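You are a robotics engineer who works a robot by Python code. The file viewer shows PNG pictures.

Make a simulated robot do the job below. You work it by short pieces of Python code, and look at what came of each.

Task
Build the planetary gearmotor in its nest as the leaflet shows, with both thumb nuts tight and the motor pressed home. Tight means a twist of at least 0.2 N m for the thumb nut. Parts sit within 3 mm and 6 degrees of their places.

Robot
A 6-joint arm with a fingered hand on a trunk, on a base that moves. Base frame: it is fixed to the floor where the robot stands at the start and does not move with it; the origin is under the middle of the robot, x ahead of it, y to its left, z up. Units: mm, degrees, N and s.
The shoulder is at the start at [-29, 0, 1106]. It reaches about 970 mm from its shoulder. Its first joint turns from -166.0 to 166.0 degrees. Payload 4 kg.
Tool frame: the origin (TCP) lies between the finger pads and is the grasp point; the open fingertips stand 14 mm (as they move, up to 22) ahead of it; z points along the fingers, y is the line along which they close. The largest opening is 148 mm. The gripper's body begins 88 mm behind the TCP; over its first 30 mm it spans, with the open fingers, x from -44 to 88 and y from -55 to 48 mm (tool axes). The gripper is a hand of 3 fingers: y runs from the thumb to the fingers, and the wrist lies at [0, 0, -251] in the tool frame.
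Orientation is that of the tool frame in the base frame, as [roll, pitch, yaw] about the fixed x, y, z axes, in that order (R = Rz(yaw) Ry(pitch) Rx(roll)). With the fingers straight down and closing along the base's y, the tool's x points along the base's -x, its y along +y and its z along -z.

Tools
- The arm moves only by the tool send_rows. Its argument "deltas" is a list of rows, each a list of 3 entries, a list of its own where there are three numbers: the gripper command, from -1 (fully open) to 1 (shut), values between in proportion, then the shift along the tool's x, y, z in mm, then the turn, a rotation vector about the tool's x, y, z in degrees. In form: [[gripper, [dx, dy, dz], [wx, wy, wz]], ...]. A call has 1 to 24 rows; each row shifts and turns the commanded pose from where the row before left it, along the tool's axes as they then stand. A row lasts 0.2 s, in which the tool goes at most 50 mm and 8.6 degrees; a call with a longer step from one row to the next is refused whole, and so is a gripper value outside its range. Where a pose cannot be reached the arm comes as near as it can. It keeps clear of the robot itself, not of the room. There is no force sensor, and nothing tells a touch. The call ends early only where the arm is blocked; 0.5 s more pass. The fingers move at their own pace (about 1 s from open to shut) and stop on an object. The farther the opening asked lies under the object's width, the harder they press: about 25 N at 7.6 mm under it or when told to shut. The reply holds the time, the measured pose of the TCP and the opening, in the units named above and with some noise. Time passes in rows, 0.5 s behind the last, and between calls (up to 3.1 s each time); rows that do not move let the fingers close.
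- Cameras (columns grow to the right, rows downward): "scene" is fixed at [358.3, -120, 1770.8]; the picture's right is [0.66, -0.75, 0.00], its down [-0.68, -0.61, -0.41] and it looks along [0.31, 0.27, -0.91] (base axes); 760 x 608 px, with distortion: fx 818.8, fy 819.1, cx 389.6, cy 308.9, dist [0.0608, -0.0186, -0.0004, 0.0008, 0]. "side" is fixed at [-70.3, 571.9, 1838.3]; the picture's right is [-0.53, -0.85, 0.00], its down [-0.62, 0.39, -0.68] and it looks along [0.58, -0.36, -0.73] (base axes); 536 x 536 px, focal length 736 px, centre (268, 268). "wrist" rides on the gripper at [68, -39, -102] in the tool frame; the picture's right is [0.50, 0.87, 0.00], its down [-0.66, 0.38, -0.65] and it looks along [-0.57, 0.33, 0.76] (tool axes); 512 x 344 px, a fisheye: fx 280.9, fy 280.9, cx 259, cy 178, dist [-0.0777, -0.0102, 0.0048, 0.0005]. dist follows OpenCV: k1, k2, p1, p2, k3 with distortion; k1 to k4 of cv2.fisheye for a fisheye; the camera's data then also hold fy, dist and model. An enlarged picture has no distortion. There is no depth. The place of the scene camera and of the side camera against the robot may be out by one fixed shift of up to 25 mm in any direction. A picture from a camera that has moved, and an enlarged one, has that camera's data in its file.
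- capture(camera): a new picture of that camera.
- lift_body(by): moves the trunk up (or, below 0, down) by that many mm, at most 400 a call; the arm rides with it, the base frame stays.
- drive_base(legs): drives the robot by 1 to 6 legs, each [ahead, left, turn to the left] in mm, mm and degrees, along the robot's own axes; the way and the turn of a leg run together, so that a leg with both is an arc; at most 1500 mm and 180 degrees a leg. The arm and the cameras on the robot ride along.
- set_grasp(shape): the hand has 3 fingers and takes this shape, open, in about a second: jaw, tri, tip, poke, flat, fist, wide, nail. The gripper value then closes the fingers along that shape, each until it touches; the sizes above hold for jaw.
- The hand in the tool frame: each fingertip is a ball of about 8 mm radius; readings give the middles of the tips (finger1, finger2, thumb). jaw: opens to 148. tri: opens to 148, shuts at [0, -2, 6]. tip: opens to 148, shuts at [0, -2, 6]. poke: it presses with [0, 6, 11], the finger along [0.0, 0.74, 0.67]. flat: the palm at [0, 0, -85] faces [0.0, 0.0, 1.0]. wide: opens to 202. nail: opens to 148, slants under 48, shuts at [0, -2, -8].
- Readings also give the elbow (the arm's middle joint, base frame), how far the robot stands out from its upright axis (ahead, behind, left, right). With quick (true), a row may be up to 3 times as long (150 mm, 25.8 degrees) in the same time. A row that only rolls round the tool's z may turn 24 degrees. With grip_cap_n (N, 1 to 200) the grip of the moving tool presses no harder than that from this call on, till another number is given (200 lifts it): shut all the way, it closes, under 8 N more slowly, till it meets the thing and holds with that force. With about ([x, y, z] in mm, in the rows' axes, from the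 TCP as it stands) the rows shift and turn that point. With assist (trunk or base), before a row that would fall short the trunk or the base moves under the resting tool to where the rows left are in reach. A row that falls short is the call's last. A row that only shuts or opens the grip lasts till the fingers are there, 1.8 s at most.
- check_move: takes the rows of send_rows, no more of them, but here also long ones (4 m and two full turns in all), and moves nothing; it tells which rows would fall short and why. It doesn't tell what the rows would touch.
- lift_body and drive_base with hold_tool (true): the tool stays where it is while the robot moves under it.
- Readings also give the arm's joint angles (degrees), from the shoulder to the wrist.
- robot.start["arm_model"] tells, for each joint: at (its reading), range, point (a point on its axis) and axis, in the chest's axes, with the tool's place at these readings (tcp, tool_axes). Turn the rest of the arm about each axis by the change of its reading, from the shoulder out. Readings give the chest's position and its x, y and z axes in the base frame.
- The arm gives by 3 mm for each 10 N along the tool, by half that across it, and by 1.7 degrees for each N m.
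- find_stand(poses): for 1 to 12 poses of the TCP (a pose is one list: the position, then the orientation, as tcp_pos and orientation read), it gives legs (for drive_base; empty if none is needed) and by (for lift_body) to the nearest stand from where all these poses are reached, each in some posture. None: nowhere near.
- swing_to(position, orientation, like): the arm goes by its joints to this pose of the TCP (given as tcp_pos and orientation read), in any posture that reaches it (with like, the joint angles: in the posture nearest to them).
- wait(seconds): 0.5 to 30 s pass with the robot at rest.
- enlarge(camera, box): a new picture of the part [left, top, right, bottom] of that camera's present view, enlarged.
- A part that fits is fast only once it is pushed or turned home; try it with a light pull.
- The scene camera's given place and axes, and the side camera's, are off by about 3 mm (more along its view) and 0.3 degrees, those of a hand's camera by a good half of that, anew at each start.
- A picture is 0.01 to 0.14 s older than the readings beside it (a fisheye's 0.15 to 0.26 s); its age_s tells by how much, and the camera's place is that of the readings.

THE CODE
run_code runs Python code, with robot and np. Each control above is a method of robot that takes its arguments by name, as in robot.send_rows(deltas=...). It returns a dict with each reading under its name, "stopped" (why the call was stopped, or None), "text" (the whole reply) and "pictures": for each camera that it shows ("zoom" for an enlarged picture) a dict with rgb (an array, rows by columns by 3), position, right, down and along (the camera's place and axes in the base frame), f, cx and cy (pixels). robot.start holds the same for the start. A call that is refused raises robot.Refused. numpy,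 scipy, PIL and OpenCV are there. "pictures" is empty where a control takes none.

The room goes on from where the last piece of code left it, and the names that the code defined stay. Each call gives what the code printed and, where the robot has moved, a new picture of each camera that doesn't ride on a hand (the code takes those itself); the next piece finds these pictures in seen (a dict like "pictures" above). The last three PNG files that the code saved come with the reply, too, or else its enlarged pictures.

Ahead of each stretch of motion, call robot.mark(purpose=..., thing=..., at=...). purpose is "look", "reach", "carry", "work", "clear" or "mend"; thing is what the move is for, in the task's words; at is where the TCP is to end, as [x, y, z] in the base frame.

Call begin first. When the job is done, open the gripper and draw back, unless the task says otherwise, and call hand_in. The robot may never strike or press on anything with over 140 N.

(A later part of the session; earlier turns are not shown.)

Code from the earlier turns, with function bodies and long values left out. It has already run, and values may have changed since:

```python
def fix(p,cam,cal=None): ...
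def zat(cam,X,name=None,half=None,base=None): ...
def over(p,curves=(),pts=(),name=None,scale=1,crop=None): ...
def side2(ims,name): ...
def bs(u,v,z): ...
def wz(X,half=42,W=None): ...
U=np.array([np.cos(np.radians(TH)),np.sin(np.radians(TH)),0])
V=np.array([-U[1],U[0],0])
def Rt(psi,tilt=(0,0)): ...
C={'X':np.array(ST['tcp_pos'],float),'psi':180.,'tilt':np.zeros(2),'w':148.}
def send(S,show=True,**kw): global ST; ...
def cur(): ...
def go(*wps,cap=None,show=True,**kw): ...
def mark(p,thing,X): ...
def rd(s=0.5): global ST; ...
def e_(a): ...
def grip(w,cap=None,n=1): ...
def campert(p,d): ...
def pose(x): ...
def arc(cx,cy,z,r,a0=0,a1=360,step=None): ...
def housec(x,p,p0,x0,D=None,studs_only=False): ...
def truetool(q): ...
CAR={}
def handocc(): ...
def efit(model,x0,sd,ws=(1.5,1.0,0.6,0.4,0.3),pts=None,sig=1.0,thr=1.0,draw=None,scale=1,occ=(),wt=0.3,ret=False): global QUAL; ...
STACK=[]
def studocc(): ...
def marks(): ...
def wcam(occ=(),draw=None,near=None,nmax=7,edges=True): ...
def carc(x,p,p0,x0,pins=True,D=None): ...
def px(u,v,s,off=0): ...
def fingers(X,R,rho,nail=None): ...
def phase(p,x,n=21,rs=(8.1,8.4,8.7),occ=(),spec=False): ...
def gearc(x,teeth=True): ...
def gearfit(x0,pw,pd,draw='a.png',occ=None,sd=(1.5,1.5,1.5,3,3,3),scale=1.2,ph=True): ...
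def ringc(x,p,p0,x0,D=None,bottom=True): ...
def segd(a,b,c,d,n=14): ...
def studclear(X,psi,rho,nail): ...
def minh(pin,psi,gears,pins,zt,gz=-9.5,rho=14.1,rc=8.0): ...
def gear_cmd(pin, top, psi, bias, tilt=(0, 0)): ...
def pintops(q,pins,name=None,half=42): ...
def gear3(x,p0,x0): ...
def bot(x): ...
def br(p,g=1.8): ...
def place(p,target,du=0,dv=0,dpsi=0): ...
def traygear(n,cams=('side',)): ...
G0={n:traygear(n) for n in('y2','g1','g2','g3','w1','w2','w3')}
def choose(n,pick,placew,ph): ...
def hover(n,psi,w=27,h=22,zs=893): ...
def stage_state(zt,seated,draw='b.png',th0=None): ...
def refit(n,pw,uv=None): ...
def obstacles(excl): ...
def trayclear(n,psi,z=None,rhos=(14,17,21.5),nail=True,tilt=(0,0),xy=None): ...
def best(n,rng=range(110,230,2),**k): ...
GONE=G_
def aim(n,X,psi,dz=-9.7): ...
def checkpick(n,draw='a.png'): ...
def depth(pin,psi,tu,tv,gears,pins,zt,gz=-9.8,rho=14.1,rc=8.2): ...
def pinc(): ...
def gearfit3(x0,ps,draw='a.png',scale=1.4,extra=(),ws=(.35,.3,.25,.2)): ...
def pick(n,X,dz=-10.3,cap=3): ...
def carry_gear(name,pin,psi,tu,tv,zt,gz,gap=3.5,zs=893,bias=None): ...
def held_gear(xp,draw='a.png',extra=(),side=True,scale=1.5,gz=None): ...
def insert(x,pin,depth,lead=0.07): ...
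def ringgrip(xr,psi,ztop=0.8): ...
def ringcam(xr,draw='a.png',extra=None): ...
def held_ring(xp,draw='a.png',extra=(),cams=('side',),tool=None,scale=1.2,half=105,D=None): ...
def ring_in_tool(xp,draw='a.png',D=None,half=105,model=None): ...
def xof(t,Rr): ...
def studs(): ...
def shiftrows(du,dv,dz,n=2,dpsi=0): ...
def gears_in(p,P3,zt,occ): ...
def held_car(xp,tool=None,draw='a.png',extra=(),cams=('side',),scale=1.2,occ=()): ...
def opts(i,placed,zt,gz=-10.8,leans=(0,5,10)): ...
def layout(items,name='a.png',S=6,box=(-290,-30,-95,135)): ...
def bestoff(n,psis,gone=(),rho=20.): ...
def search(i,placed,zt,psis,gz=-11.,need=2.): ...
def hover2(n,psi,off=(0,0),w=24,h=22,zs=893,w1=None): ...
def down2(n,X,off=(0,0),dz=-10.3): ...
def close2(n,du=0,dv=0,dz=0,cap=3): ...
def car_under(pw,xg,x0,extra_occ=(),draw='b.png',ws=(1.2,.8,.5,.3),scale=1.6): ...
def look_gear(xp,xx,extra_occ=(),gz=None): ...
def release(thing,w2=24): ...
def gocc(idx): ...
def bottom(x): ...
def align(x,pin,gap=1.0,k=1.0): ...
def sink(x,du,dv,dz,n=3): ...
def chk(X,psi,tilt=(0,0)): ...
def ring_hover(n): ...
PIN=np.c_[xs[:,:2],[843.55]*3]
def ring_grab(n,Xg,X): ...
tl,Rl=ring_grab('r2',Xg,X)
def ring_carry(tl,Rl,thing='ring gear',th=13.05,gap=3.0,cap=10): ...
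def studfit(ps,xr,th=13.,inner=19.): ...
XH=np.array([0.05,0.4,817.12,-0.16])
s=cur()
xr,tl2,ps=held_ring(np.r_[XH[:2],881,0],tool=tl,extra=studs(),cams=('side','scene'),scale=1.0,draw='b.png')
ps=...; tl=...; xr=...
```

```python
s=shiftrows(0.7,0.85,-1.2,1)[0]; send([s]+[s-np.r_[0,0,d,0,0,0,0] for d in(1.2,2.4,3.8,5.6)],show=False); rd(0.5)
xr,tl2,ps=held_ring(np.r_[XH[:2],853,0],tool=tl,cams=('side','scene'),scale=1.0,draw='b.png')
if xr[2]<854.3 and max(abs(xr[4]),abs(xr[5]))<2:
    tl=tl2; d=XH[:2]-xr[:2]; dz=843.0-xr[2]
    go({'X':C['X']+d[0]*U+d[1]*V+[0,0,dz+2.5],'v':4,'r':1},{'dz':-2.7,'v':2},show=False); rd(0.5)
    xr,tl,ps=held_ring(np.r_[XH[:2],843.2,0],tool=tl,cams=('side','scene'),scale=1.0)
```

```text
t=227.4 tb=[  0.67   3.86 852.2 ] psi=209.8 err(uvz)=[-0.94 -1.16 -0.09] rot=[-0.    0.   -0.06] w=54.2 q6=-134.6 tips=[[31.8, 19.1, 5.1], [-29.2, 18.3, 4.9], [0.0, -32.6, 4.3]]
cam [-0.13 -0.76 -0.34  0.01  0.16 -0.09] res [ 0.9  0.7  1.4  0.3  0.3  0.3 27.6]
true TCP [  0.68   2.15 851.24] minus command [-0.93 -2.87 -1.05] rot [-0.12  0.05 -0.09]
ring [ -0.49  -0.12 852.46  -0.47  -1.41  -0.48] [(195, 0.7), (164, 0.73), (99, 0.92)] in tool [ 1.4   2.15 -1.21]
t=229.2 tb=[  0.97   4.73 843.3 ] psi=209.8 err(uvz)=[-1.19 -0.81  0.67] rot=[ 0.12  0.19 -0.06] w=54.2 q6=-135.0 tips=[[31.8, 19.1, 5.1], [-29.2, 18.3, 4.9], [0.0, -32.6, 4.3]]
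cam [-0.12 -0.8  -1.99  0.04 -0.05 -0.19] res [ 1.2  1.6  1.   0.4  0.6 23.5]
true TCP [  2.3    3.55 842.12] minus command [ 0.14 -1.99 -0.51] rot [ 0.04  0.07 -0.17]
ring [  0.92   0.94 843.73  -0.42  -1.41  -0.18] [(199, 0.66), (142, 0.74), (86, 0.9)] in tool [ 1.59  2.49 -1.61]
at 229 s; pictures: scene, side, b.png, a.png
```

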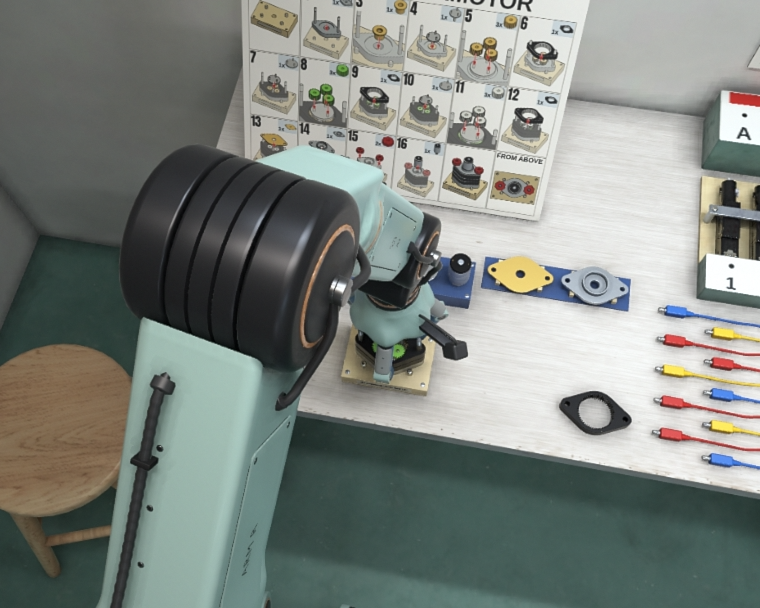

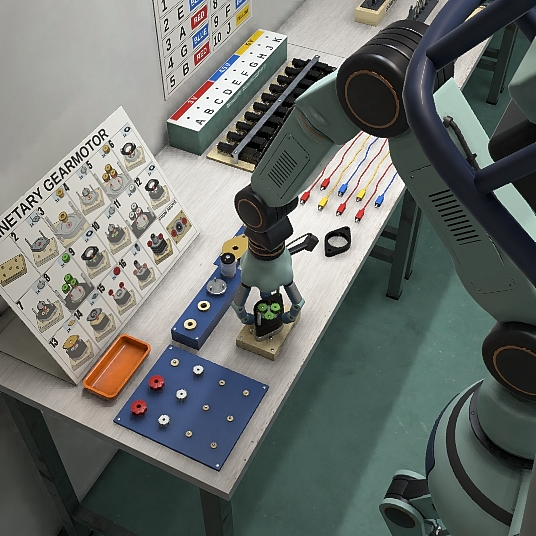

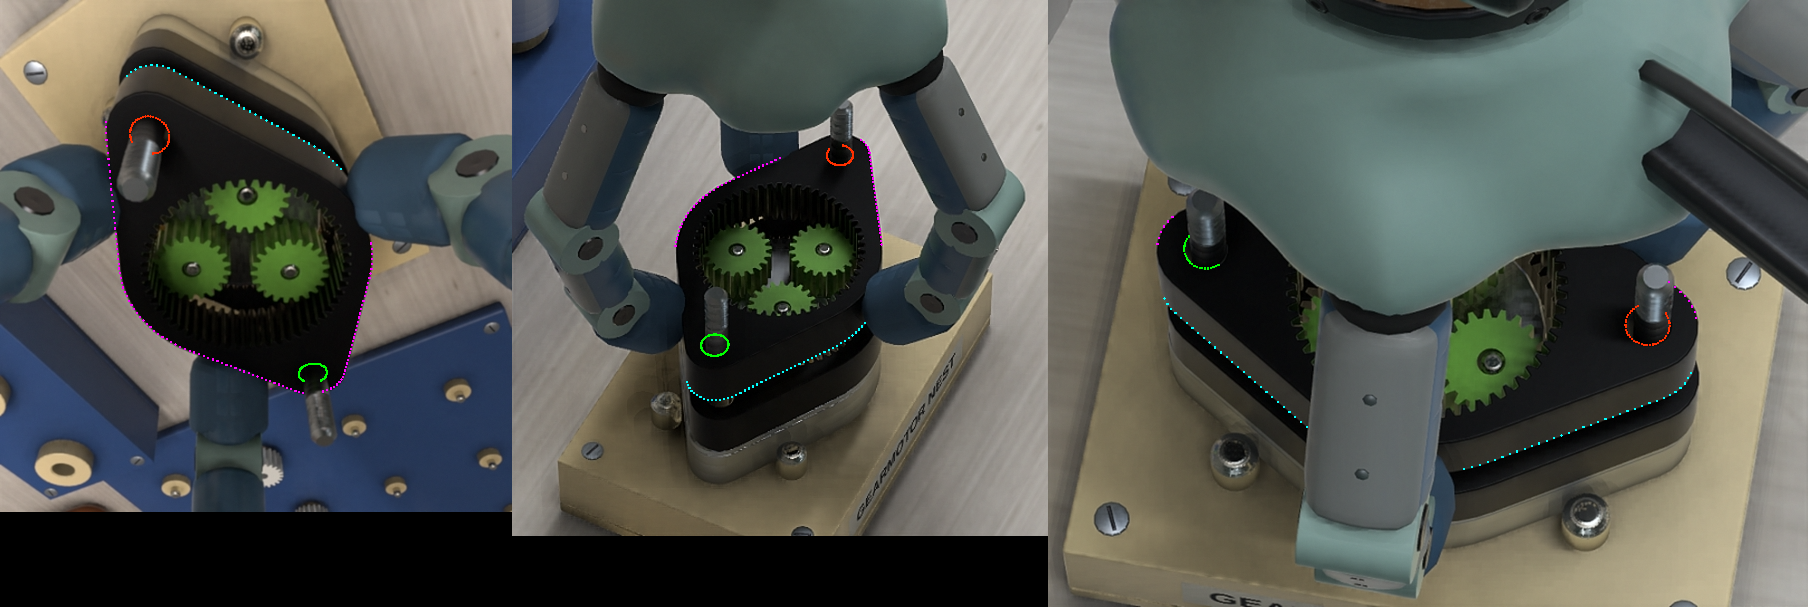

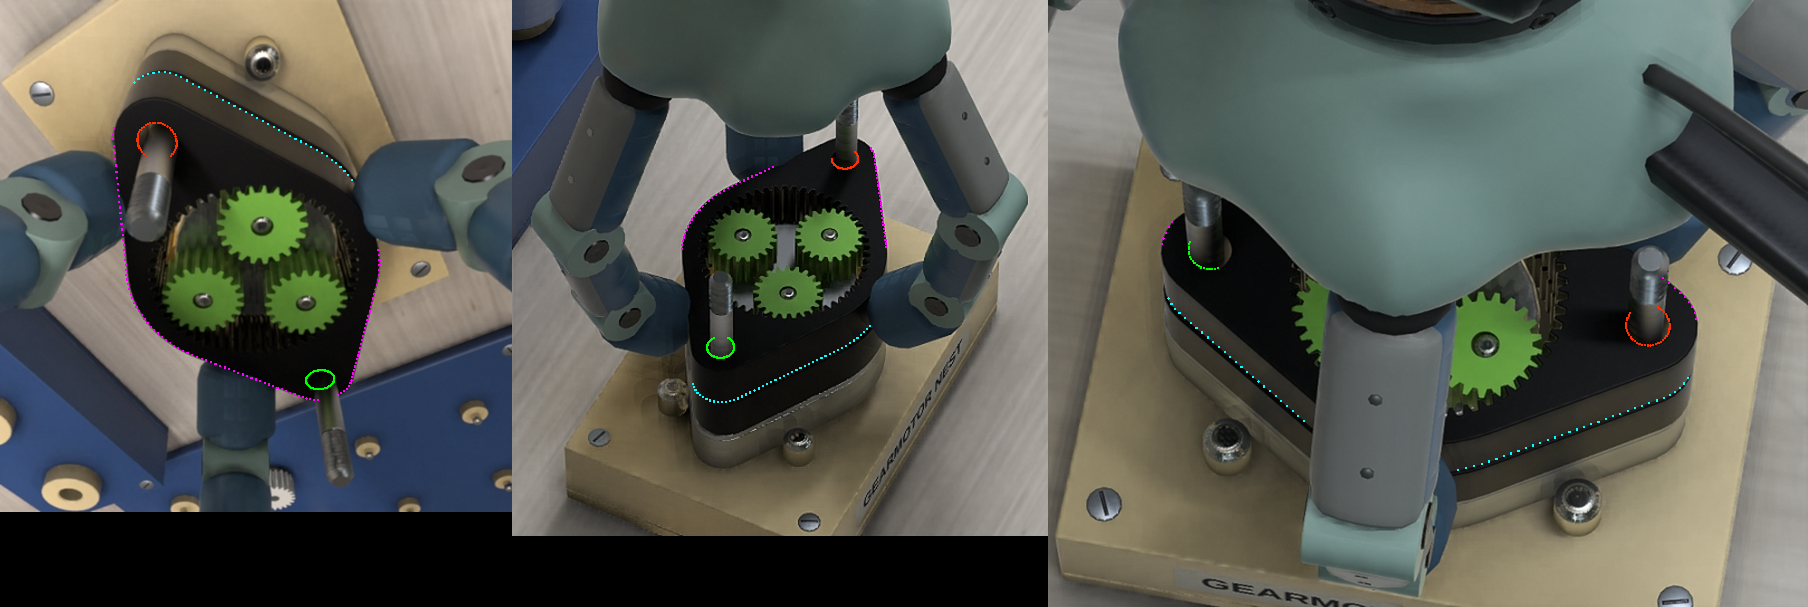

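```python
Xc=bs(CAR['c3'][0],CAR['c3'][1],CAR['c3'][2]+2.0)
for psi in(218,222,226,230,236):
    print(psi,[round(min(segd(a,b,bs(70.2,120.4,812),bs(70.2,120.4,852))-r-13.8 for h in(0,10,20,30) for a,b,r in fingers(Xc+[0,0,h],Rt(psi),rho,False)),1) for rho in(25,30,33)],
      round(min(segd(a,b,bs(-24.2,120.4,805),bs(-24.2,120.4,812))-8.5-11.5 for a,b,r in fingers(Xc,Rt(psi),31,False)),1), 'studs',[round(studclear(bs(0.3,0.3,856),psi-70,rho,False),1) for rho in(24,30)])
chk(Xc,224)
```

```text
218 [np.float64(4.3), np.float64(4.3), np.float64(4.3)] 3.1 studs [np.float64(3.8), np.float64(3.8)]
222 [np.float64(6.8), np.float64(6.8), np.float64(6.8)] 1.3 studs [np.float64(3.4), np.float64(3.4)]
226 [np.float64(9.1), np.float64(9.1), np.float64(9.2)] -0.2 studs [np.float64(1.1), np.float64(1.1)]
230 [np.float64(11.3), np.float64(11.3), np.float64(11.6)] -1.5 studs [np.float64(-1.2), np.float64(-1.2)]
236 [np.float64(14.2), np.float64(14.6), np.float64(15.1)] -2.7 studs [np.float64(-4.7), np.float64(-4.8)]
every row is in reach
fingertips at the last pose, as now bent (base frame): [[740.0, 146.0, 819.0], [756.0, 204.0, 819.0], [797.0, 163.0, 819.0]]
at 229 s; pictures: scene, side
```

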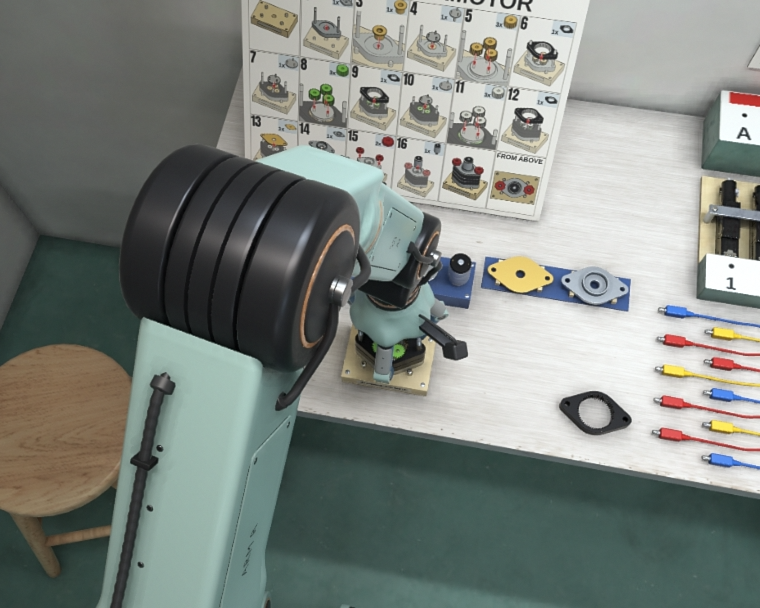

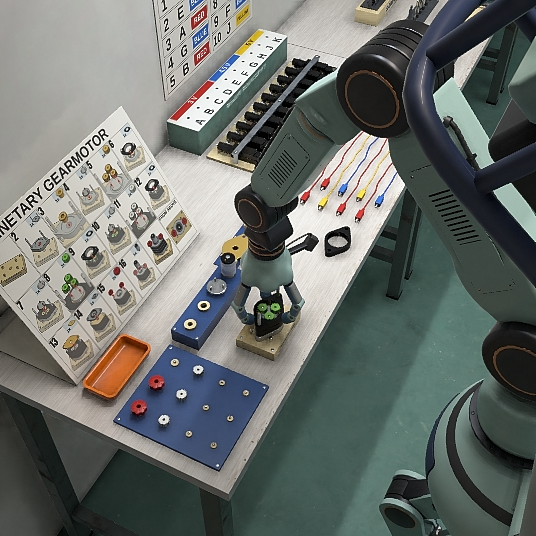

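```python
mark('clear','ring gear',C['X']+[0,0,55])
s=cur(); s[6]=64; send([s],show=False)
mark('reach','planet carrier',Xc)
B=-0.3*U-2.0*V
go({'dz':14,'v':12,'r':3,'w':66},{'z':897,'v':28,'r':8},{'X':np.r_[(Xc-B)[:2],895],'psi':220,'w':48,'v':32,'r':22},{'X':Xc-B+[0,0,25],'v':16},show=False); rd(0.5)
STACK[:]=[('dia',XH,843.2,6.),('dia',XH,830.2,6.)]
W,dW,qb=wcam(); X,R=truetool(qb)
pw=campert(fix(wz(bs(*CAR['c3'][:3]),70,W),'wrist'),dW); pd=fix(zat('side',bs(*CAR['c3'][:3]),half=30),'side')
side2([over(p,carc(CAR['c3'],p,p,CAR['c3']),scale=1.2) for p in(pw,pd)],'a.png')
pd=fix(zat('side',bs(0,0,838),half=34),'side'); xs,t0=gears_in(pd,PIN,843.5,studocc())
psn=fix(zat('scene',bs(0,0,838),half=44),'scene'); xs2,t0=gears_in(psn,PIN,843.5,studocc())
x0=np.r_[xr[:2],843.2,0,0,0]; xr2=efit(lambda x:[(p,ringc(x,p,p,x0,bottom=False)) for p in(pd,psn)],x0,[1,1,1,1,1,1],ws=(1,.6,.4,.3),occ=studocc()+handocc(),draw='b.png'); print(xr2,QUAL)
```

```text
t=233.3 tb=[ 24.73 119.55 847.8 ] psi=219.9 err(uvz)=[ 0.51 -2.87 -1.34] rot=[-0.21  0.09 -0.12] w=49.4 q6=-143.3 tips=[[27.9, 15.8, 6.8], [-27.5, 16.7, 6.2], [-1.2, -31.7, 5.9]]
cam [ 1.27 -1.6  -2.82  0.05  0.42 -0.05] res [ 0.1  0.6 17.3  0.9  2.3]
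true TCP [ 26.13 119.56 846.65] minus command [ 1.91 -2.85 -2.49] rot [-0.62  0.27 -0.22]
[  1.24  13.35 843.55  10.07] [(251, 0.73)]
[-11.01  -6.15 843.55  10.55] [(251, 0.73)]
[ 11.61  -7.07 843.55   2.15] [(251, 0.7)]
centre [0.62 0.04] theta 87.48416062353814 mesh phase 16.399176163011507
[  1.38  13.36 843.55  10.08] [(251, 0.73)]
[-10.93  -6.13 843.55  10.56] [(251, 0.75)]
[ 11.69  -7.07 843.55   1.95] [(251, 0.76)]
centre [0.71 0.05] theta 87.38051737795607 mesh phase 16.56204412035476
[  0.95   0.76 843.9   -0.38  -0.5   -0.15] [(130, 0.82), (114, 0.91)]
at 233 s; pictures: scene, side, a.png, b.png
```

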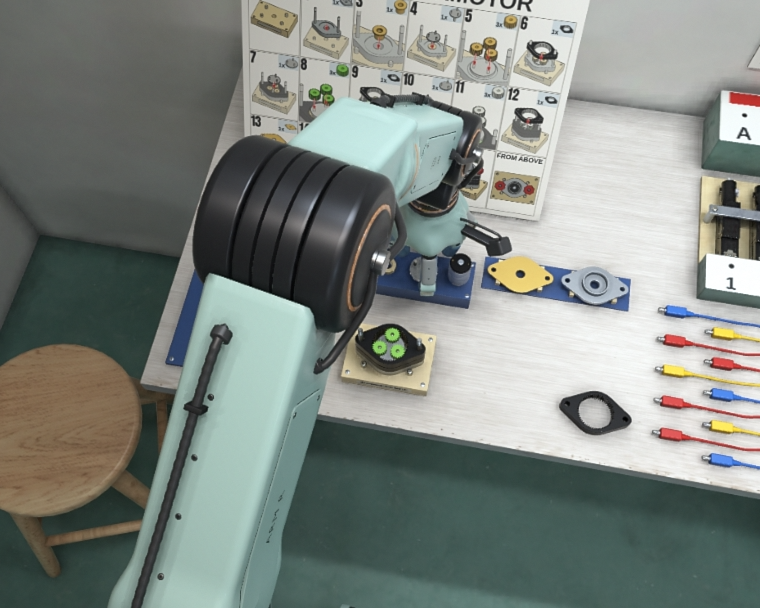

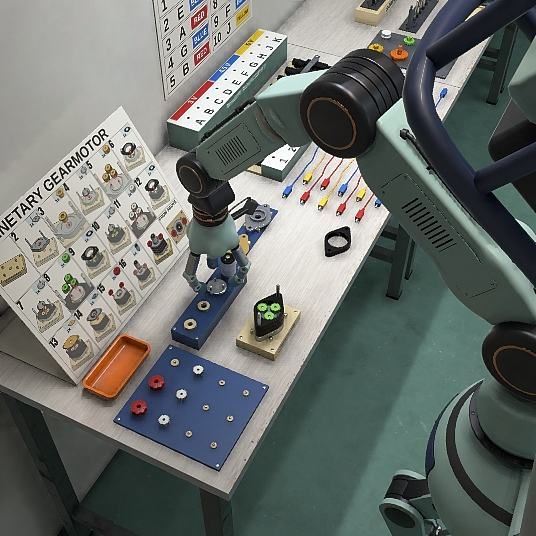

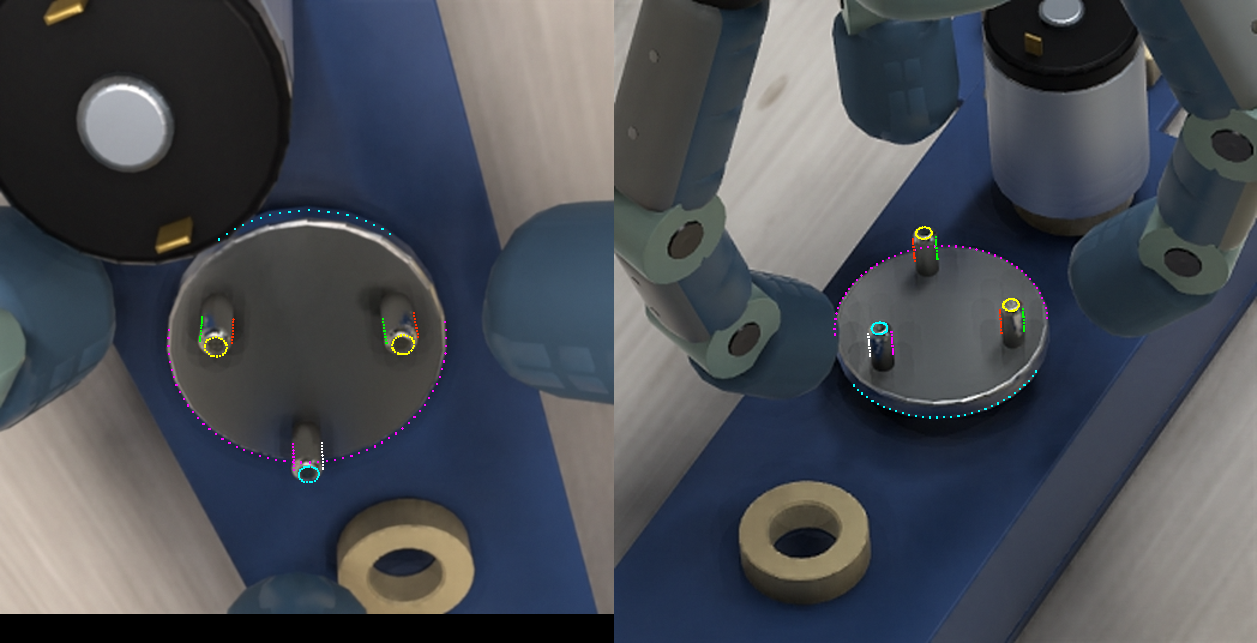

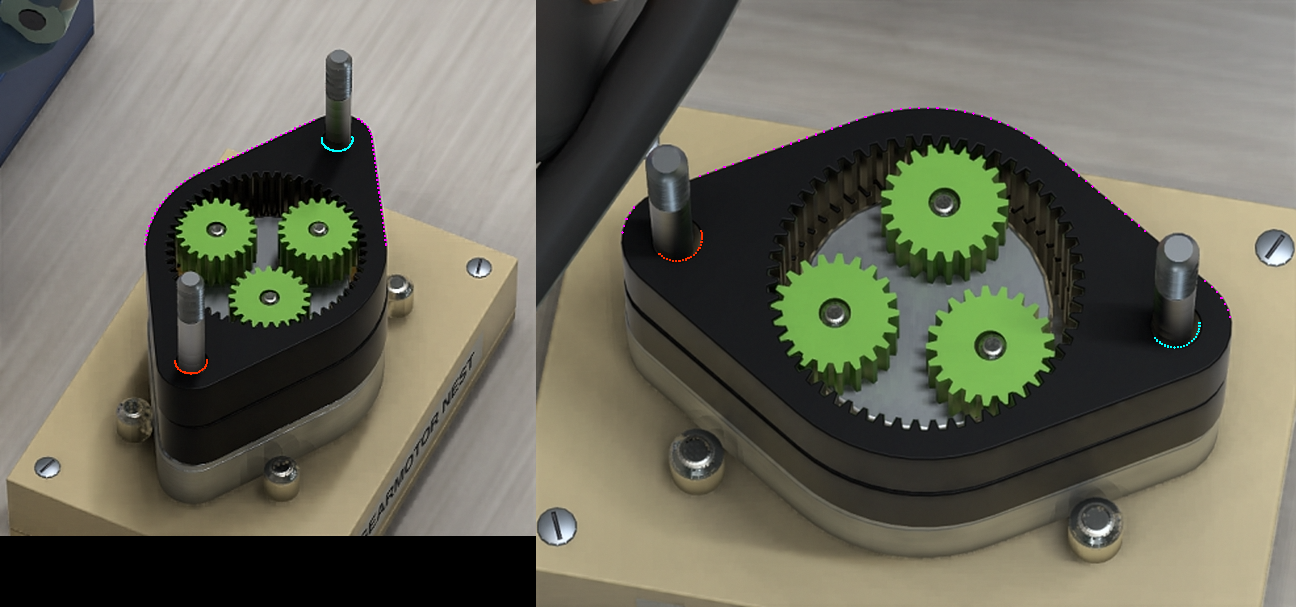

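```python
PIN=np.c_[(xs[:,:2]+xs2[:,:2])/2,[843.55]*3]; CEN2=PIN[:,:2].mean(0)
Xd=bs(*CAR['c3'][:3])-Rt(220)@np.array([-.7,-0.7,1.8]); Xt=Xd-(1.2*U-2.4*V); Xt[2]=825.3
go({'X':Xt+[0,0,13],'v':7,'r':2},{'X':Xt+[0,0,3],'v':7,'r':1},{'X':Xt,'v':3,'w':43},show=False); rd(0.5)
xc,tl,ps=held_car(CAR['c3'])
```

```text
t=235.7 tb=[ 21.35 120.54 824.5 ] psi=219.9 err(uvz)=[-1.28 -1.29 -0.8 ] rot=[-0.21  0.09 -0.12] w=43.2 q6=-143.0 tips=[[24.6, 14.0, 6.6], [-25.8, 14.9, 6.1], [-0.2, -29.5, 5.2]]
cam [ 0.74 -1.28 -2.29 -0.18 -0.09 -0.02] res [0.  0.1]
true TCP [ 22.99 120.07 824.1 ] minus command [ 0.36 -1.75 -1.2 ] rot [-0.28 -0.15 -0.09]
carrier [ 23.84 120.36 822.28  39.91   0.5   -0.02] [(203, 0.47), (208, 0.84)] in tool [ 0.32 -0.84  1.81]
at 236 s; pictures: scene, side, a.png
```

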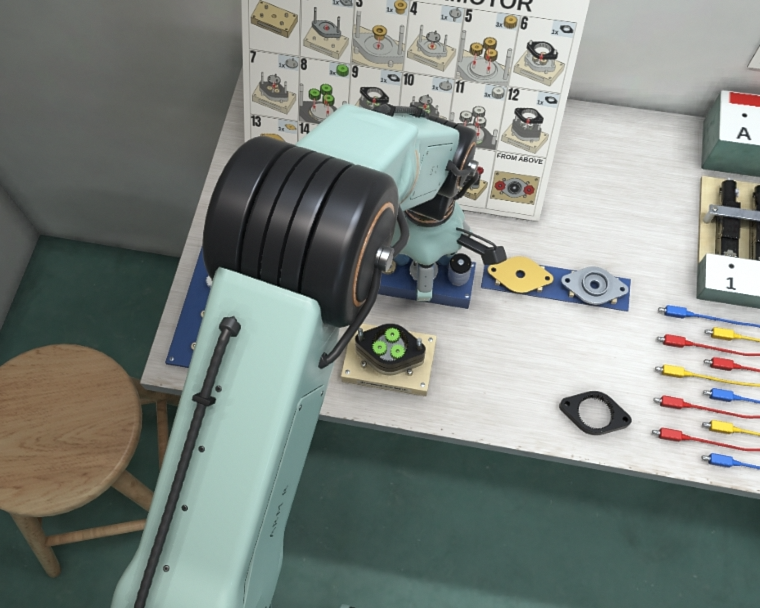

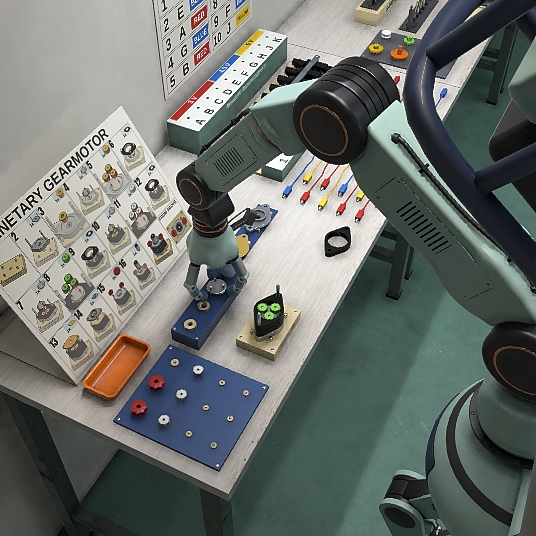

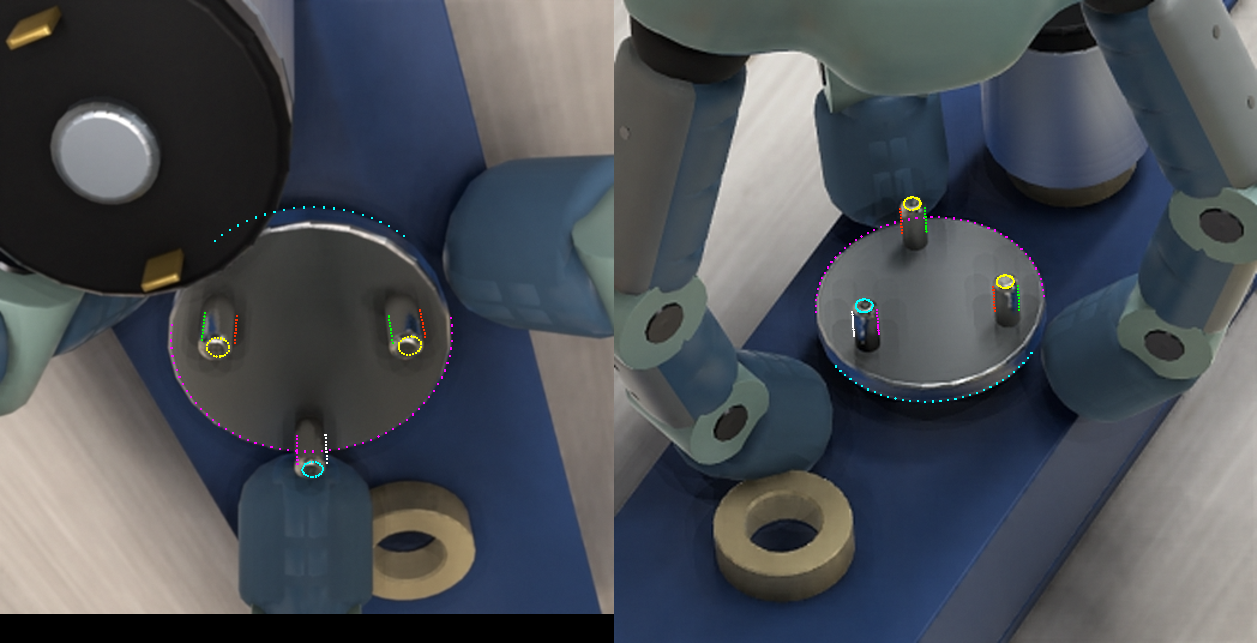

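```python
grip(0,cap=6)
xc,tl,ps=held_car(CAR['c3'],occ=[('disc',bs(70.2,120.4,z),14.,3) for z in (825,840,856)])
```

```text
t=236.4 tb=[ 21.61 120.38 825.  ] psi=219.9 err(uvz)=[-1.02 -1.44 -0.3 ] rot=[-0.28  0.02 -0.12] w=31.3 q6=-142.9 tips=[[22.5, 13.3, 6.0], [-22.0, 13.3, 5.4], [-0.2, -23.9, 6.0]]
cam [ 0.56 -1.47 -2.08 -0.18 -0.08 -0.  ] res [0.  0.1]
true TCP [ 23.11 119.72 824.18] minus command [ 0.48 -2.11 -1.12] rot [-0.27 -0.25 -0.2 ]
carrier [ 22.41 120.87 822.28  40.1    0.33   0.15] [(186, 0.68), (196, 0.75)] in tool [-1.34 -0.2   1.89]
at 236 s; pictures: scene, side, a.png
```

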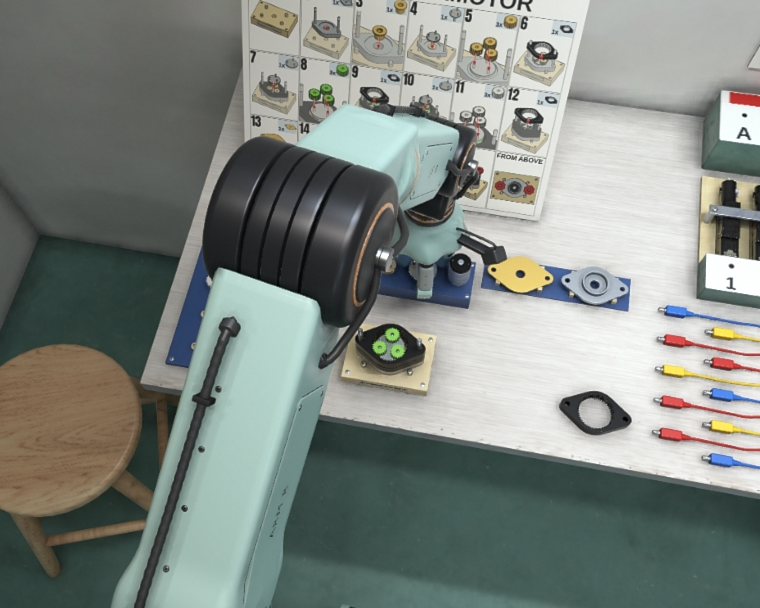

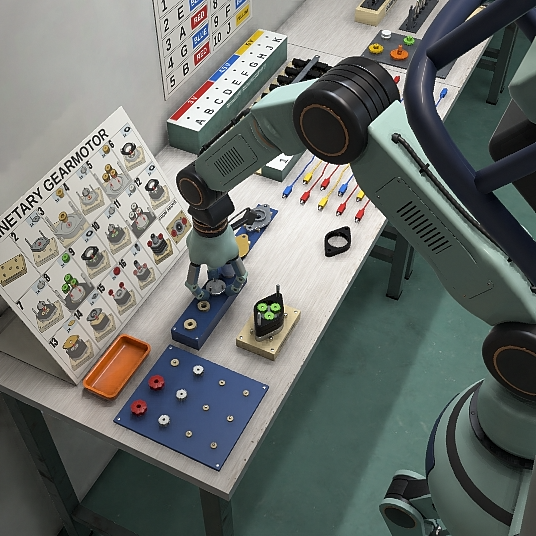

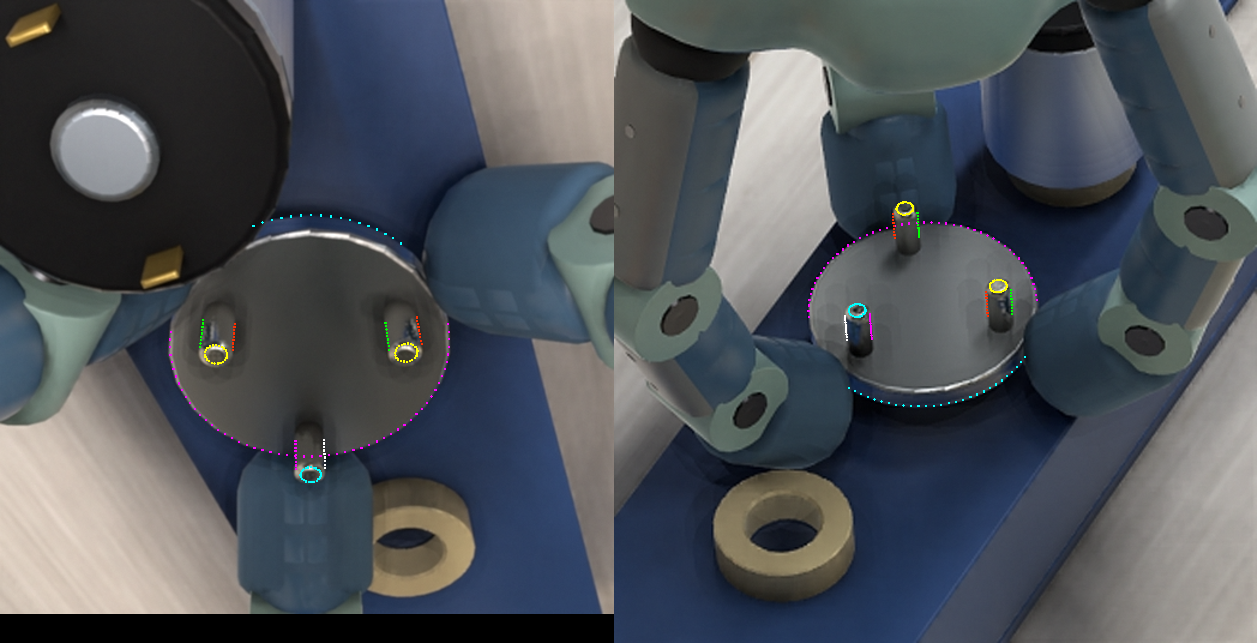

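```python
psi=150; Rn=Rt(psi); B150=-1.5*U-1.8*V+np.array([0,0,-1.1])
tg=bs(*CEN2,843.55+2.5+13)-Rn@tl-B150
mark('carry','planet carrier',tg-[0,0,5])
go({'X':C['X']+0.8*U+[0,0,13],'v':6,'r':3},{'z':900,'v':30,'r':20},{'X':np.r_[tg[:2],900],'psi':psi,'v':32,'r':8},{'X':tg+[0,0,8],'v':18,'r':2},{'X':tg,'v':6},show=False,cap=8); rd(0.6)
GONE.add('c3')
xc,tl,ps=held_car(np.r_[CEN2,859,90],tool=tl,extra=[pose([*CEN2,843.5])(arc(0,0,0,4.8))])
```

```text
t=240.9 tb=[  0.2   -1.94 861.7 ] psi=150.1 err(uvz)=[-1.12 -2.72 -0.34] rot=[0.05 0.09 0.08] w=32.8 q6=-74.6 tips=[[21.4, 12.3, 6.1], [-21.4, 11.7, 4.6], [0.0, -23.3, 6.6]]
cam [ 0.59  0.79 -1.08 -0.01  0.05 -0.12] res [1.2 3.3 0.3 1.4 1.1 0.7 1.4]
true TCP [ -0.86  -1.29 860.69] minus command [-2.18 -2.08 -1.35] rot [-0.1  -0.02 -0.04]
carrier [ -0.18   0.23 859.25  90.61   0.06  -0.56] [(194, 0.6), (63, 0.56)] in tool [-1.66  0.17  1.44]
at 241 s; pictures: scene, side, a.png
```

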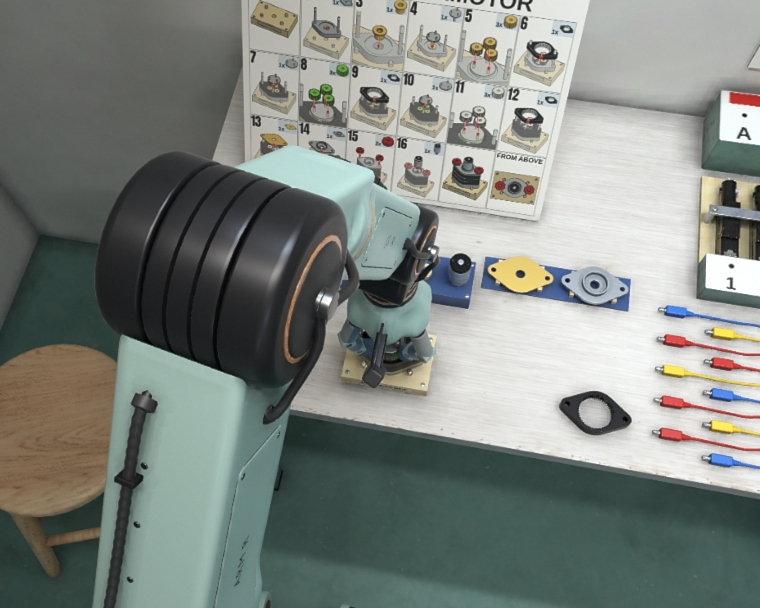

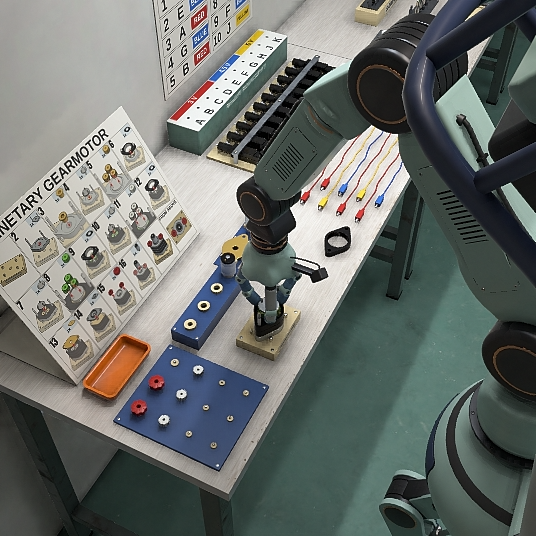

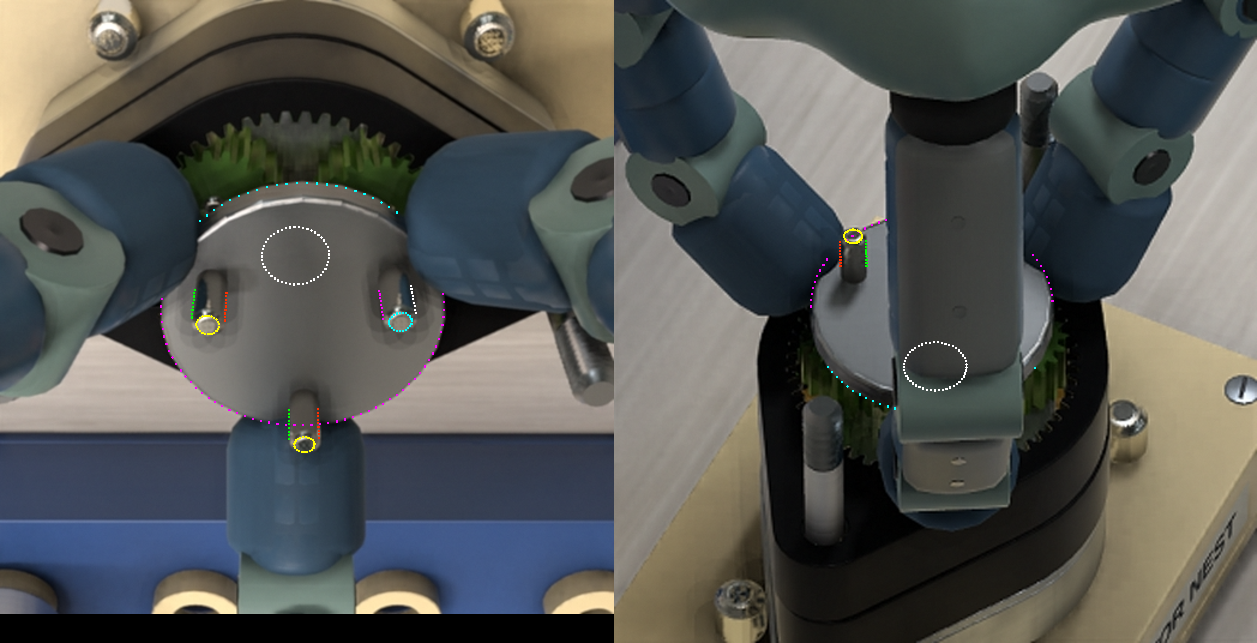

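```python
s=shiftrows(0.65,-0.15,-1.2,1,-0.4)[0]
send([s]+[s-np.r_[0,0,d,0,0,0,0] for d in(1,2.1,3.4)],show=False); rd(0.5)
xc,tl,ps=held_car(np.r_[CEN2,854.8,90.2],tool=tl,extra=[pose([*CEN2,843.5])(arc(0,0,0,4.8))])
```

```text
t=242.6 tb=[ -0.1  -0.7 857.5] psi=149.7 err(uvz)=[-2.07 -1.33  0.06] rot=[-0.   -0.    0.08] w=33.2 q6=-74.4 tips=[[20.3, 12.3, 5.8], [-21.4, 11.7, 4.6], [0.0, -23.3, 6.6]]
cam [ 0.29  1.6  -0.57  0.01  0.07 -0.18] res [0.6 3.8 0.4 1.7 1.4 0.8 0.2]
true TCP [ -0.32  -1.4  856.42] minus command [-2.29 -2.03 -1.02] rot [-0.08  0.06 -0.13]
carrier [  0.56   0.16 855.13  89.99  -0.22  -0.02] [(186, 0.72), (56, 0.46)] in tool [-1.79  0.03  1.29]
at 243 s; pictures: scene, side, a.png
```

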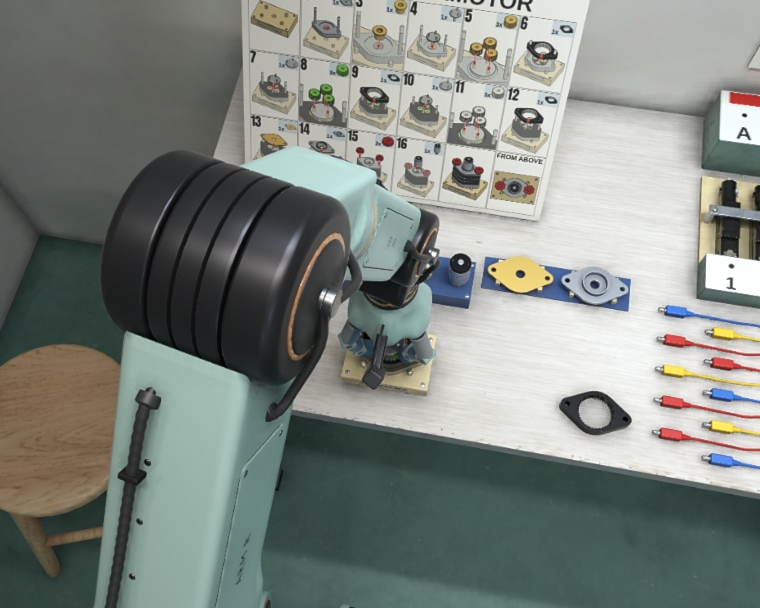

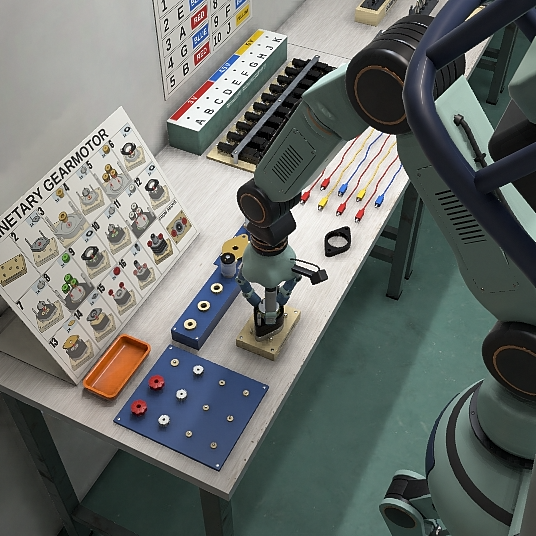

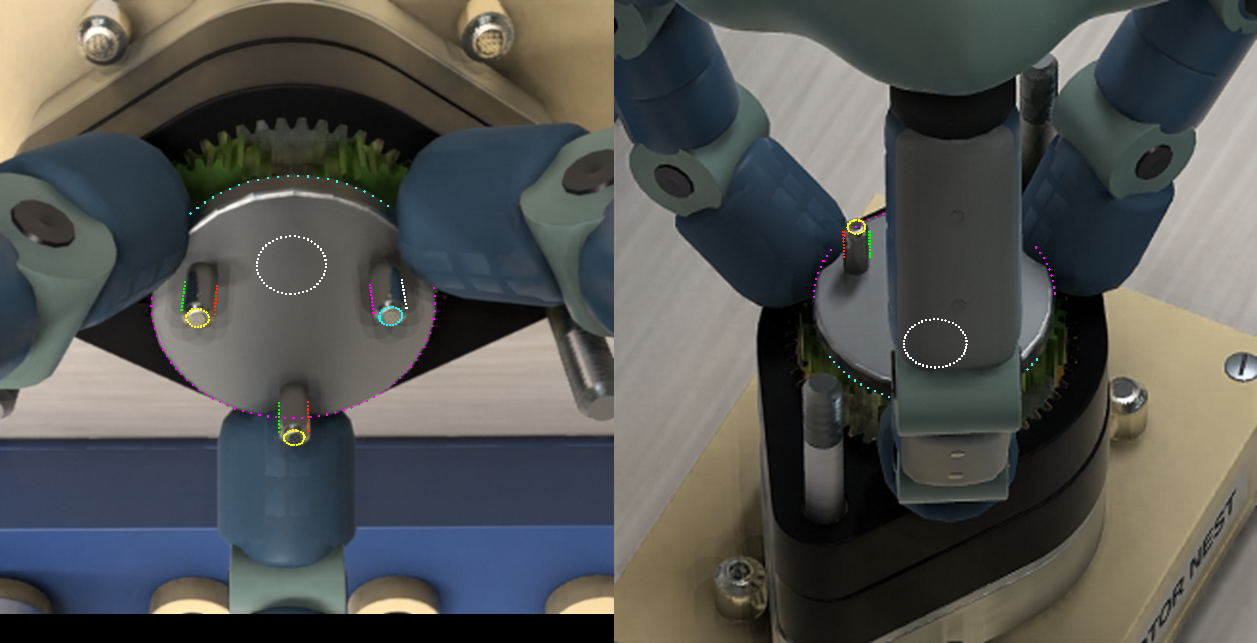

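```python
mark('clear','planet carrier',C['X']+[0,0,45])
rows=[]
for w_,dz in((38,0),(40,0.3),(44,2)):
    t=cur(); t[6]=w_; t[2]+=dz; rows.append(t)
send(rows,show=False); rd(0.5)
xc,tl_,ps=held_car(np.r_[CEN2,847.7,90])
```

```text
t=244.5 tb=[  0.62  -0.67 860.4 ] psi=149.7 err(uvz)=[-1.35 -1.3   0.96] rot=[-0.05 -0.09  0.08] w=45.2 q6=-74.3 tips=[[26.2, 14.9, 5.9], [-25.7, 15.3, 6.4], [0.1, -29.4, 6.6]]
cam [ 1.96 -0.02 -2.65  0.03 -0.01 -0.13] res [1.1 4.2 0.5 0.9 0.7 0.5 1.5]
true TCP [  0.03  -1.42 858.44] minus command [-1.95 -2.05 -1.01] rot [-0.09 -0.05 -0.14]
carrier [  1.47   0.29 847.65  90.33   0.05   0.2 ] [(203, 0.7), (59, 0.63)] in tool [-2.21 -0.35 10.78]
at 245 s; pictures: scene, side, a.png
```

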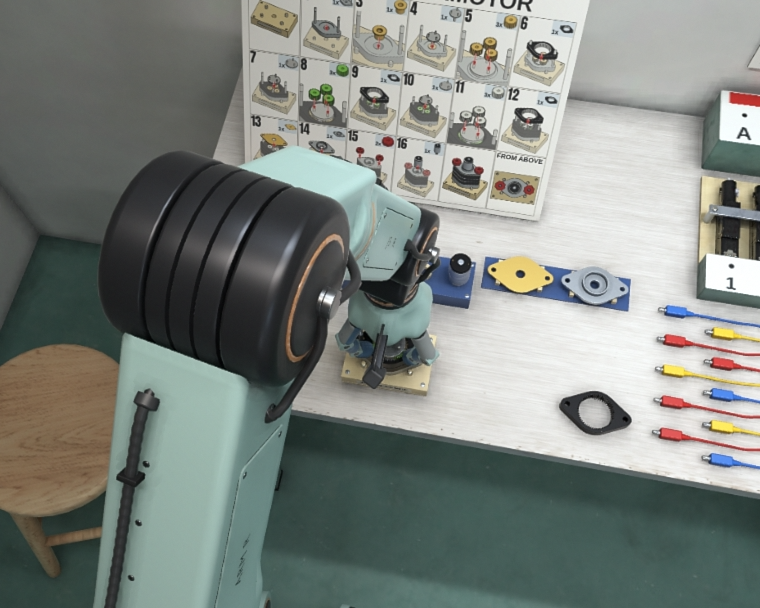

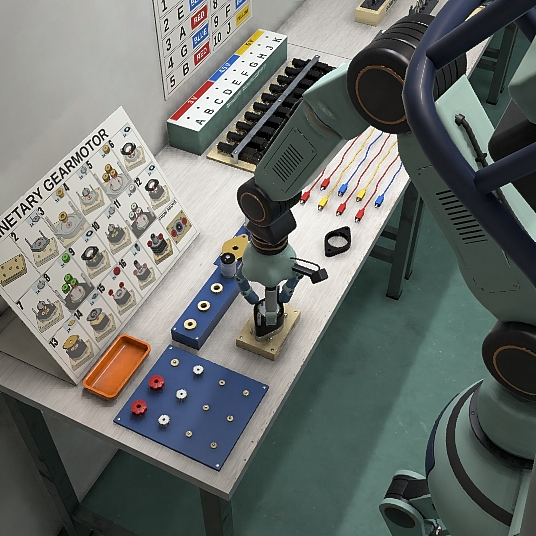

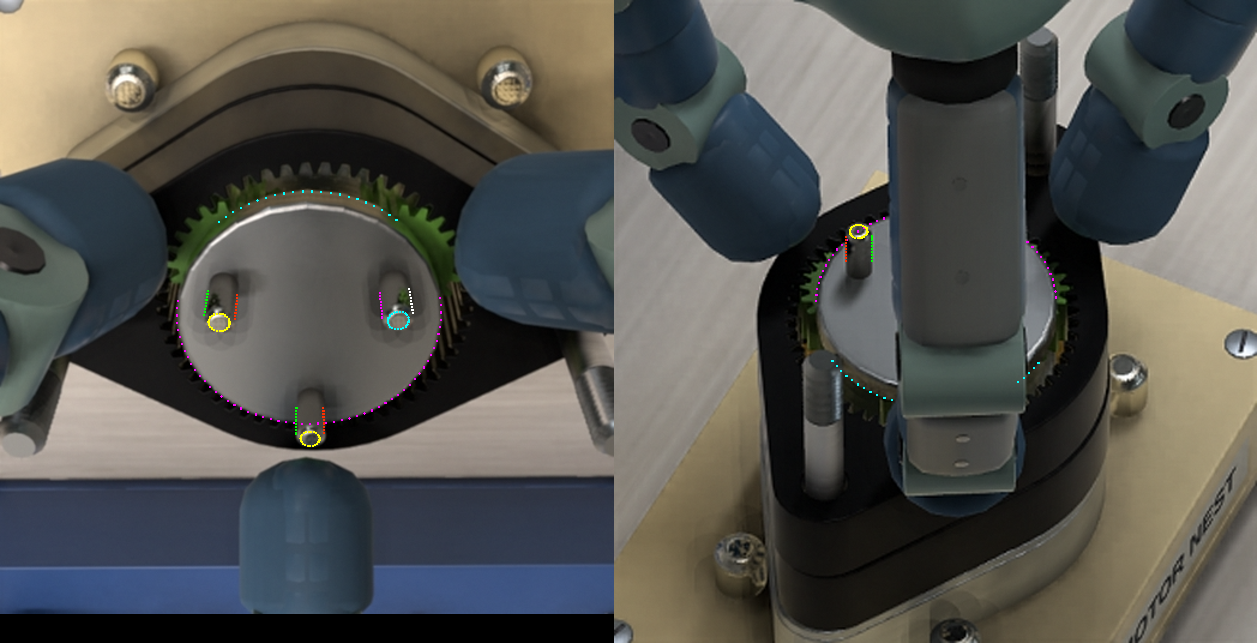

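```python
XC3=xc.copy(); PIN=np.array([np.r_[xc[:2]+13.25*e_(xc[3]+a)[:2],856.65] for a in(0,120,240)]); print(PIN)
STACK[:]=[('dia',XH,843.2,6.),('dia',XH,830.2,6.),('disc',bs(*XC3[:3]),18.5,3)]
added=[]
for n in('w3','w2','w1'):
    print(n,[(p,float(round(trayclear(n,p,rhos=(14,17,20)),1))) for p in range(130,226,6)]); GONE.add(n); added.append(n)
for n in added: GONE.discard(n)
print([(p,depth(PIN[1],p,0,0,[],[PIN[0],PIN[2]],856.65,-12.)) for p in(144,147,150,153,156)])
print(search(2,[1],856.65,(158,161,164),gz=-11.8))
print(G0)
```

```text
[[  1.39  13.54 856.65]
 [ -9.97  -6.4  856.65]
 [ 12.98  -6.27 856.65]]
w3 [(130, -2.4), (136, 0.7), (142, 2.0), (148, 1.0), (154, 1.2), (160, 2.9), (166, 5.7), (172, 8.2), (178, 11.2), (184, 9.3), (190, 6.9), (196, 4.8), (202, 2.1), (208, 0.8), (214, 1.0), (220, 2.8)]
w2 [(130, -4.9), (136, -8.5), (142, -8.5), (148, -8.5), (154, -8.5), (160, -8.5), (166, -8.2), (172, -3.7), (178, 0.9), (184, 4.1), (190, 6.0), (196, 4.7), (202, 2.1), (208, 0.8), (214, 1.1), (220, 2.8)]
w1 [(130, -5.4), (136, -8.5), (142, -8.5), (148, -8.5), (154, -8.5), (160, -8.5), (166, -8.1), (172, -3.5), (178, 1.0), (184, 4.1), (190, 5.9), (196, 4.6), (202, 2.1), (208, 1.0), (214, 1.3), (220, 3.1)]
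[(144, (np.float64(2.5), np.float64(3.5))), (147, (np.float64(9.0), np.float64(4.6))), (150, (np.float64(9.0), np.float64(5.6))), (153, (np.float64(9.0), np.float64(6.5))), (156, (np.float64(2.75), np.float64(7.5)))]
[(-0.91, 158.0, 6.0, 9.0, 1.25, 1.5), (-1.1, 158.0, 3.0, 3.0, -0.25, 1.5), (-1.45, 158.0, 6.0, 6.0, 0.25, 1.6), (-1.6, 158.0, 3.0, 0.0, -1.0, 1.6), (-1.6, 158.0, 0.0, -3.0, -1.0, 1.5), (-1.84, 158.0, 6.0, 3.0, -0.5, 1.8)]
{'y2': array([-203.58,    1.35,  796.73,    8.01]), 'g1': array([-234.61,   30.07,  796.47,   15.37]), 'g2': array([-176.16,   17.36,  796.4 ,   14.81]), 'g3': array([-135.77,   33.14,  796.38,   11.34]), 'w1': array([-250.58,   65.3 ,  800.46,   13.17]), 'w2': array([-195.61,   65.21,  800.28,   17.11]), 'w3': array([-140.49,   65.18,  800.26,   17.2 ]), 'y1': array([-250.54,  -11.07,  796.6 ,   13.28])}
at 245 s; pictures: none, as the robot has not moved
```

```python
ST=robot.set_grasp(shape='nail'); C['w']=148
BT=-2.0*U-1.4*V+np.array([0,0,-0.7])
X=hover2('w3',172,(0,0),zs=902,w1=110)
PIN=stage_state(856.65,[])
```

```text
t=248.5 tb=[-138.27   65.17  813.1 ] psi=171.9 err(uvz)=[ 0.22 -1.41 -0.36] rot=[ 0.01  0.1  -0.12] w=24.6 q6=-74.5 tips=[[17.2, 9.6, -7.9], [-16.2, 10.2, -7.9], [-0.2, -19.7, -8.2]]
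cam [-0.37  0.3  -0.8   0.11 -0.02 -0.28] res [0.1 0.2]
true TCP [-140.15   64.16  812.46] minus command [-1.66 -2.42 -0.99] rot [-0.08  0.12 -0.3 ]
w3 [-140.73   65.21  800.3    16.96] [(240, 0.73)] moved [-0.25  0.03]
pins [ 1.48 13.66 -9.72 -6.31 13.2  -6.06] centre [1.66 0.43] r [13.23 13.22 13.25] theta 90.7 phases [] mesh phase 11.4
at 249 s; pictures: scene, side, a.png, b.png
```

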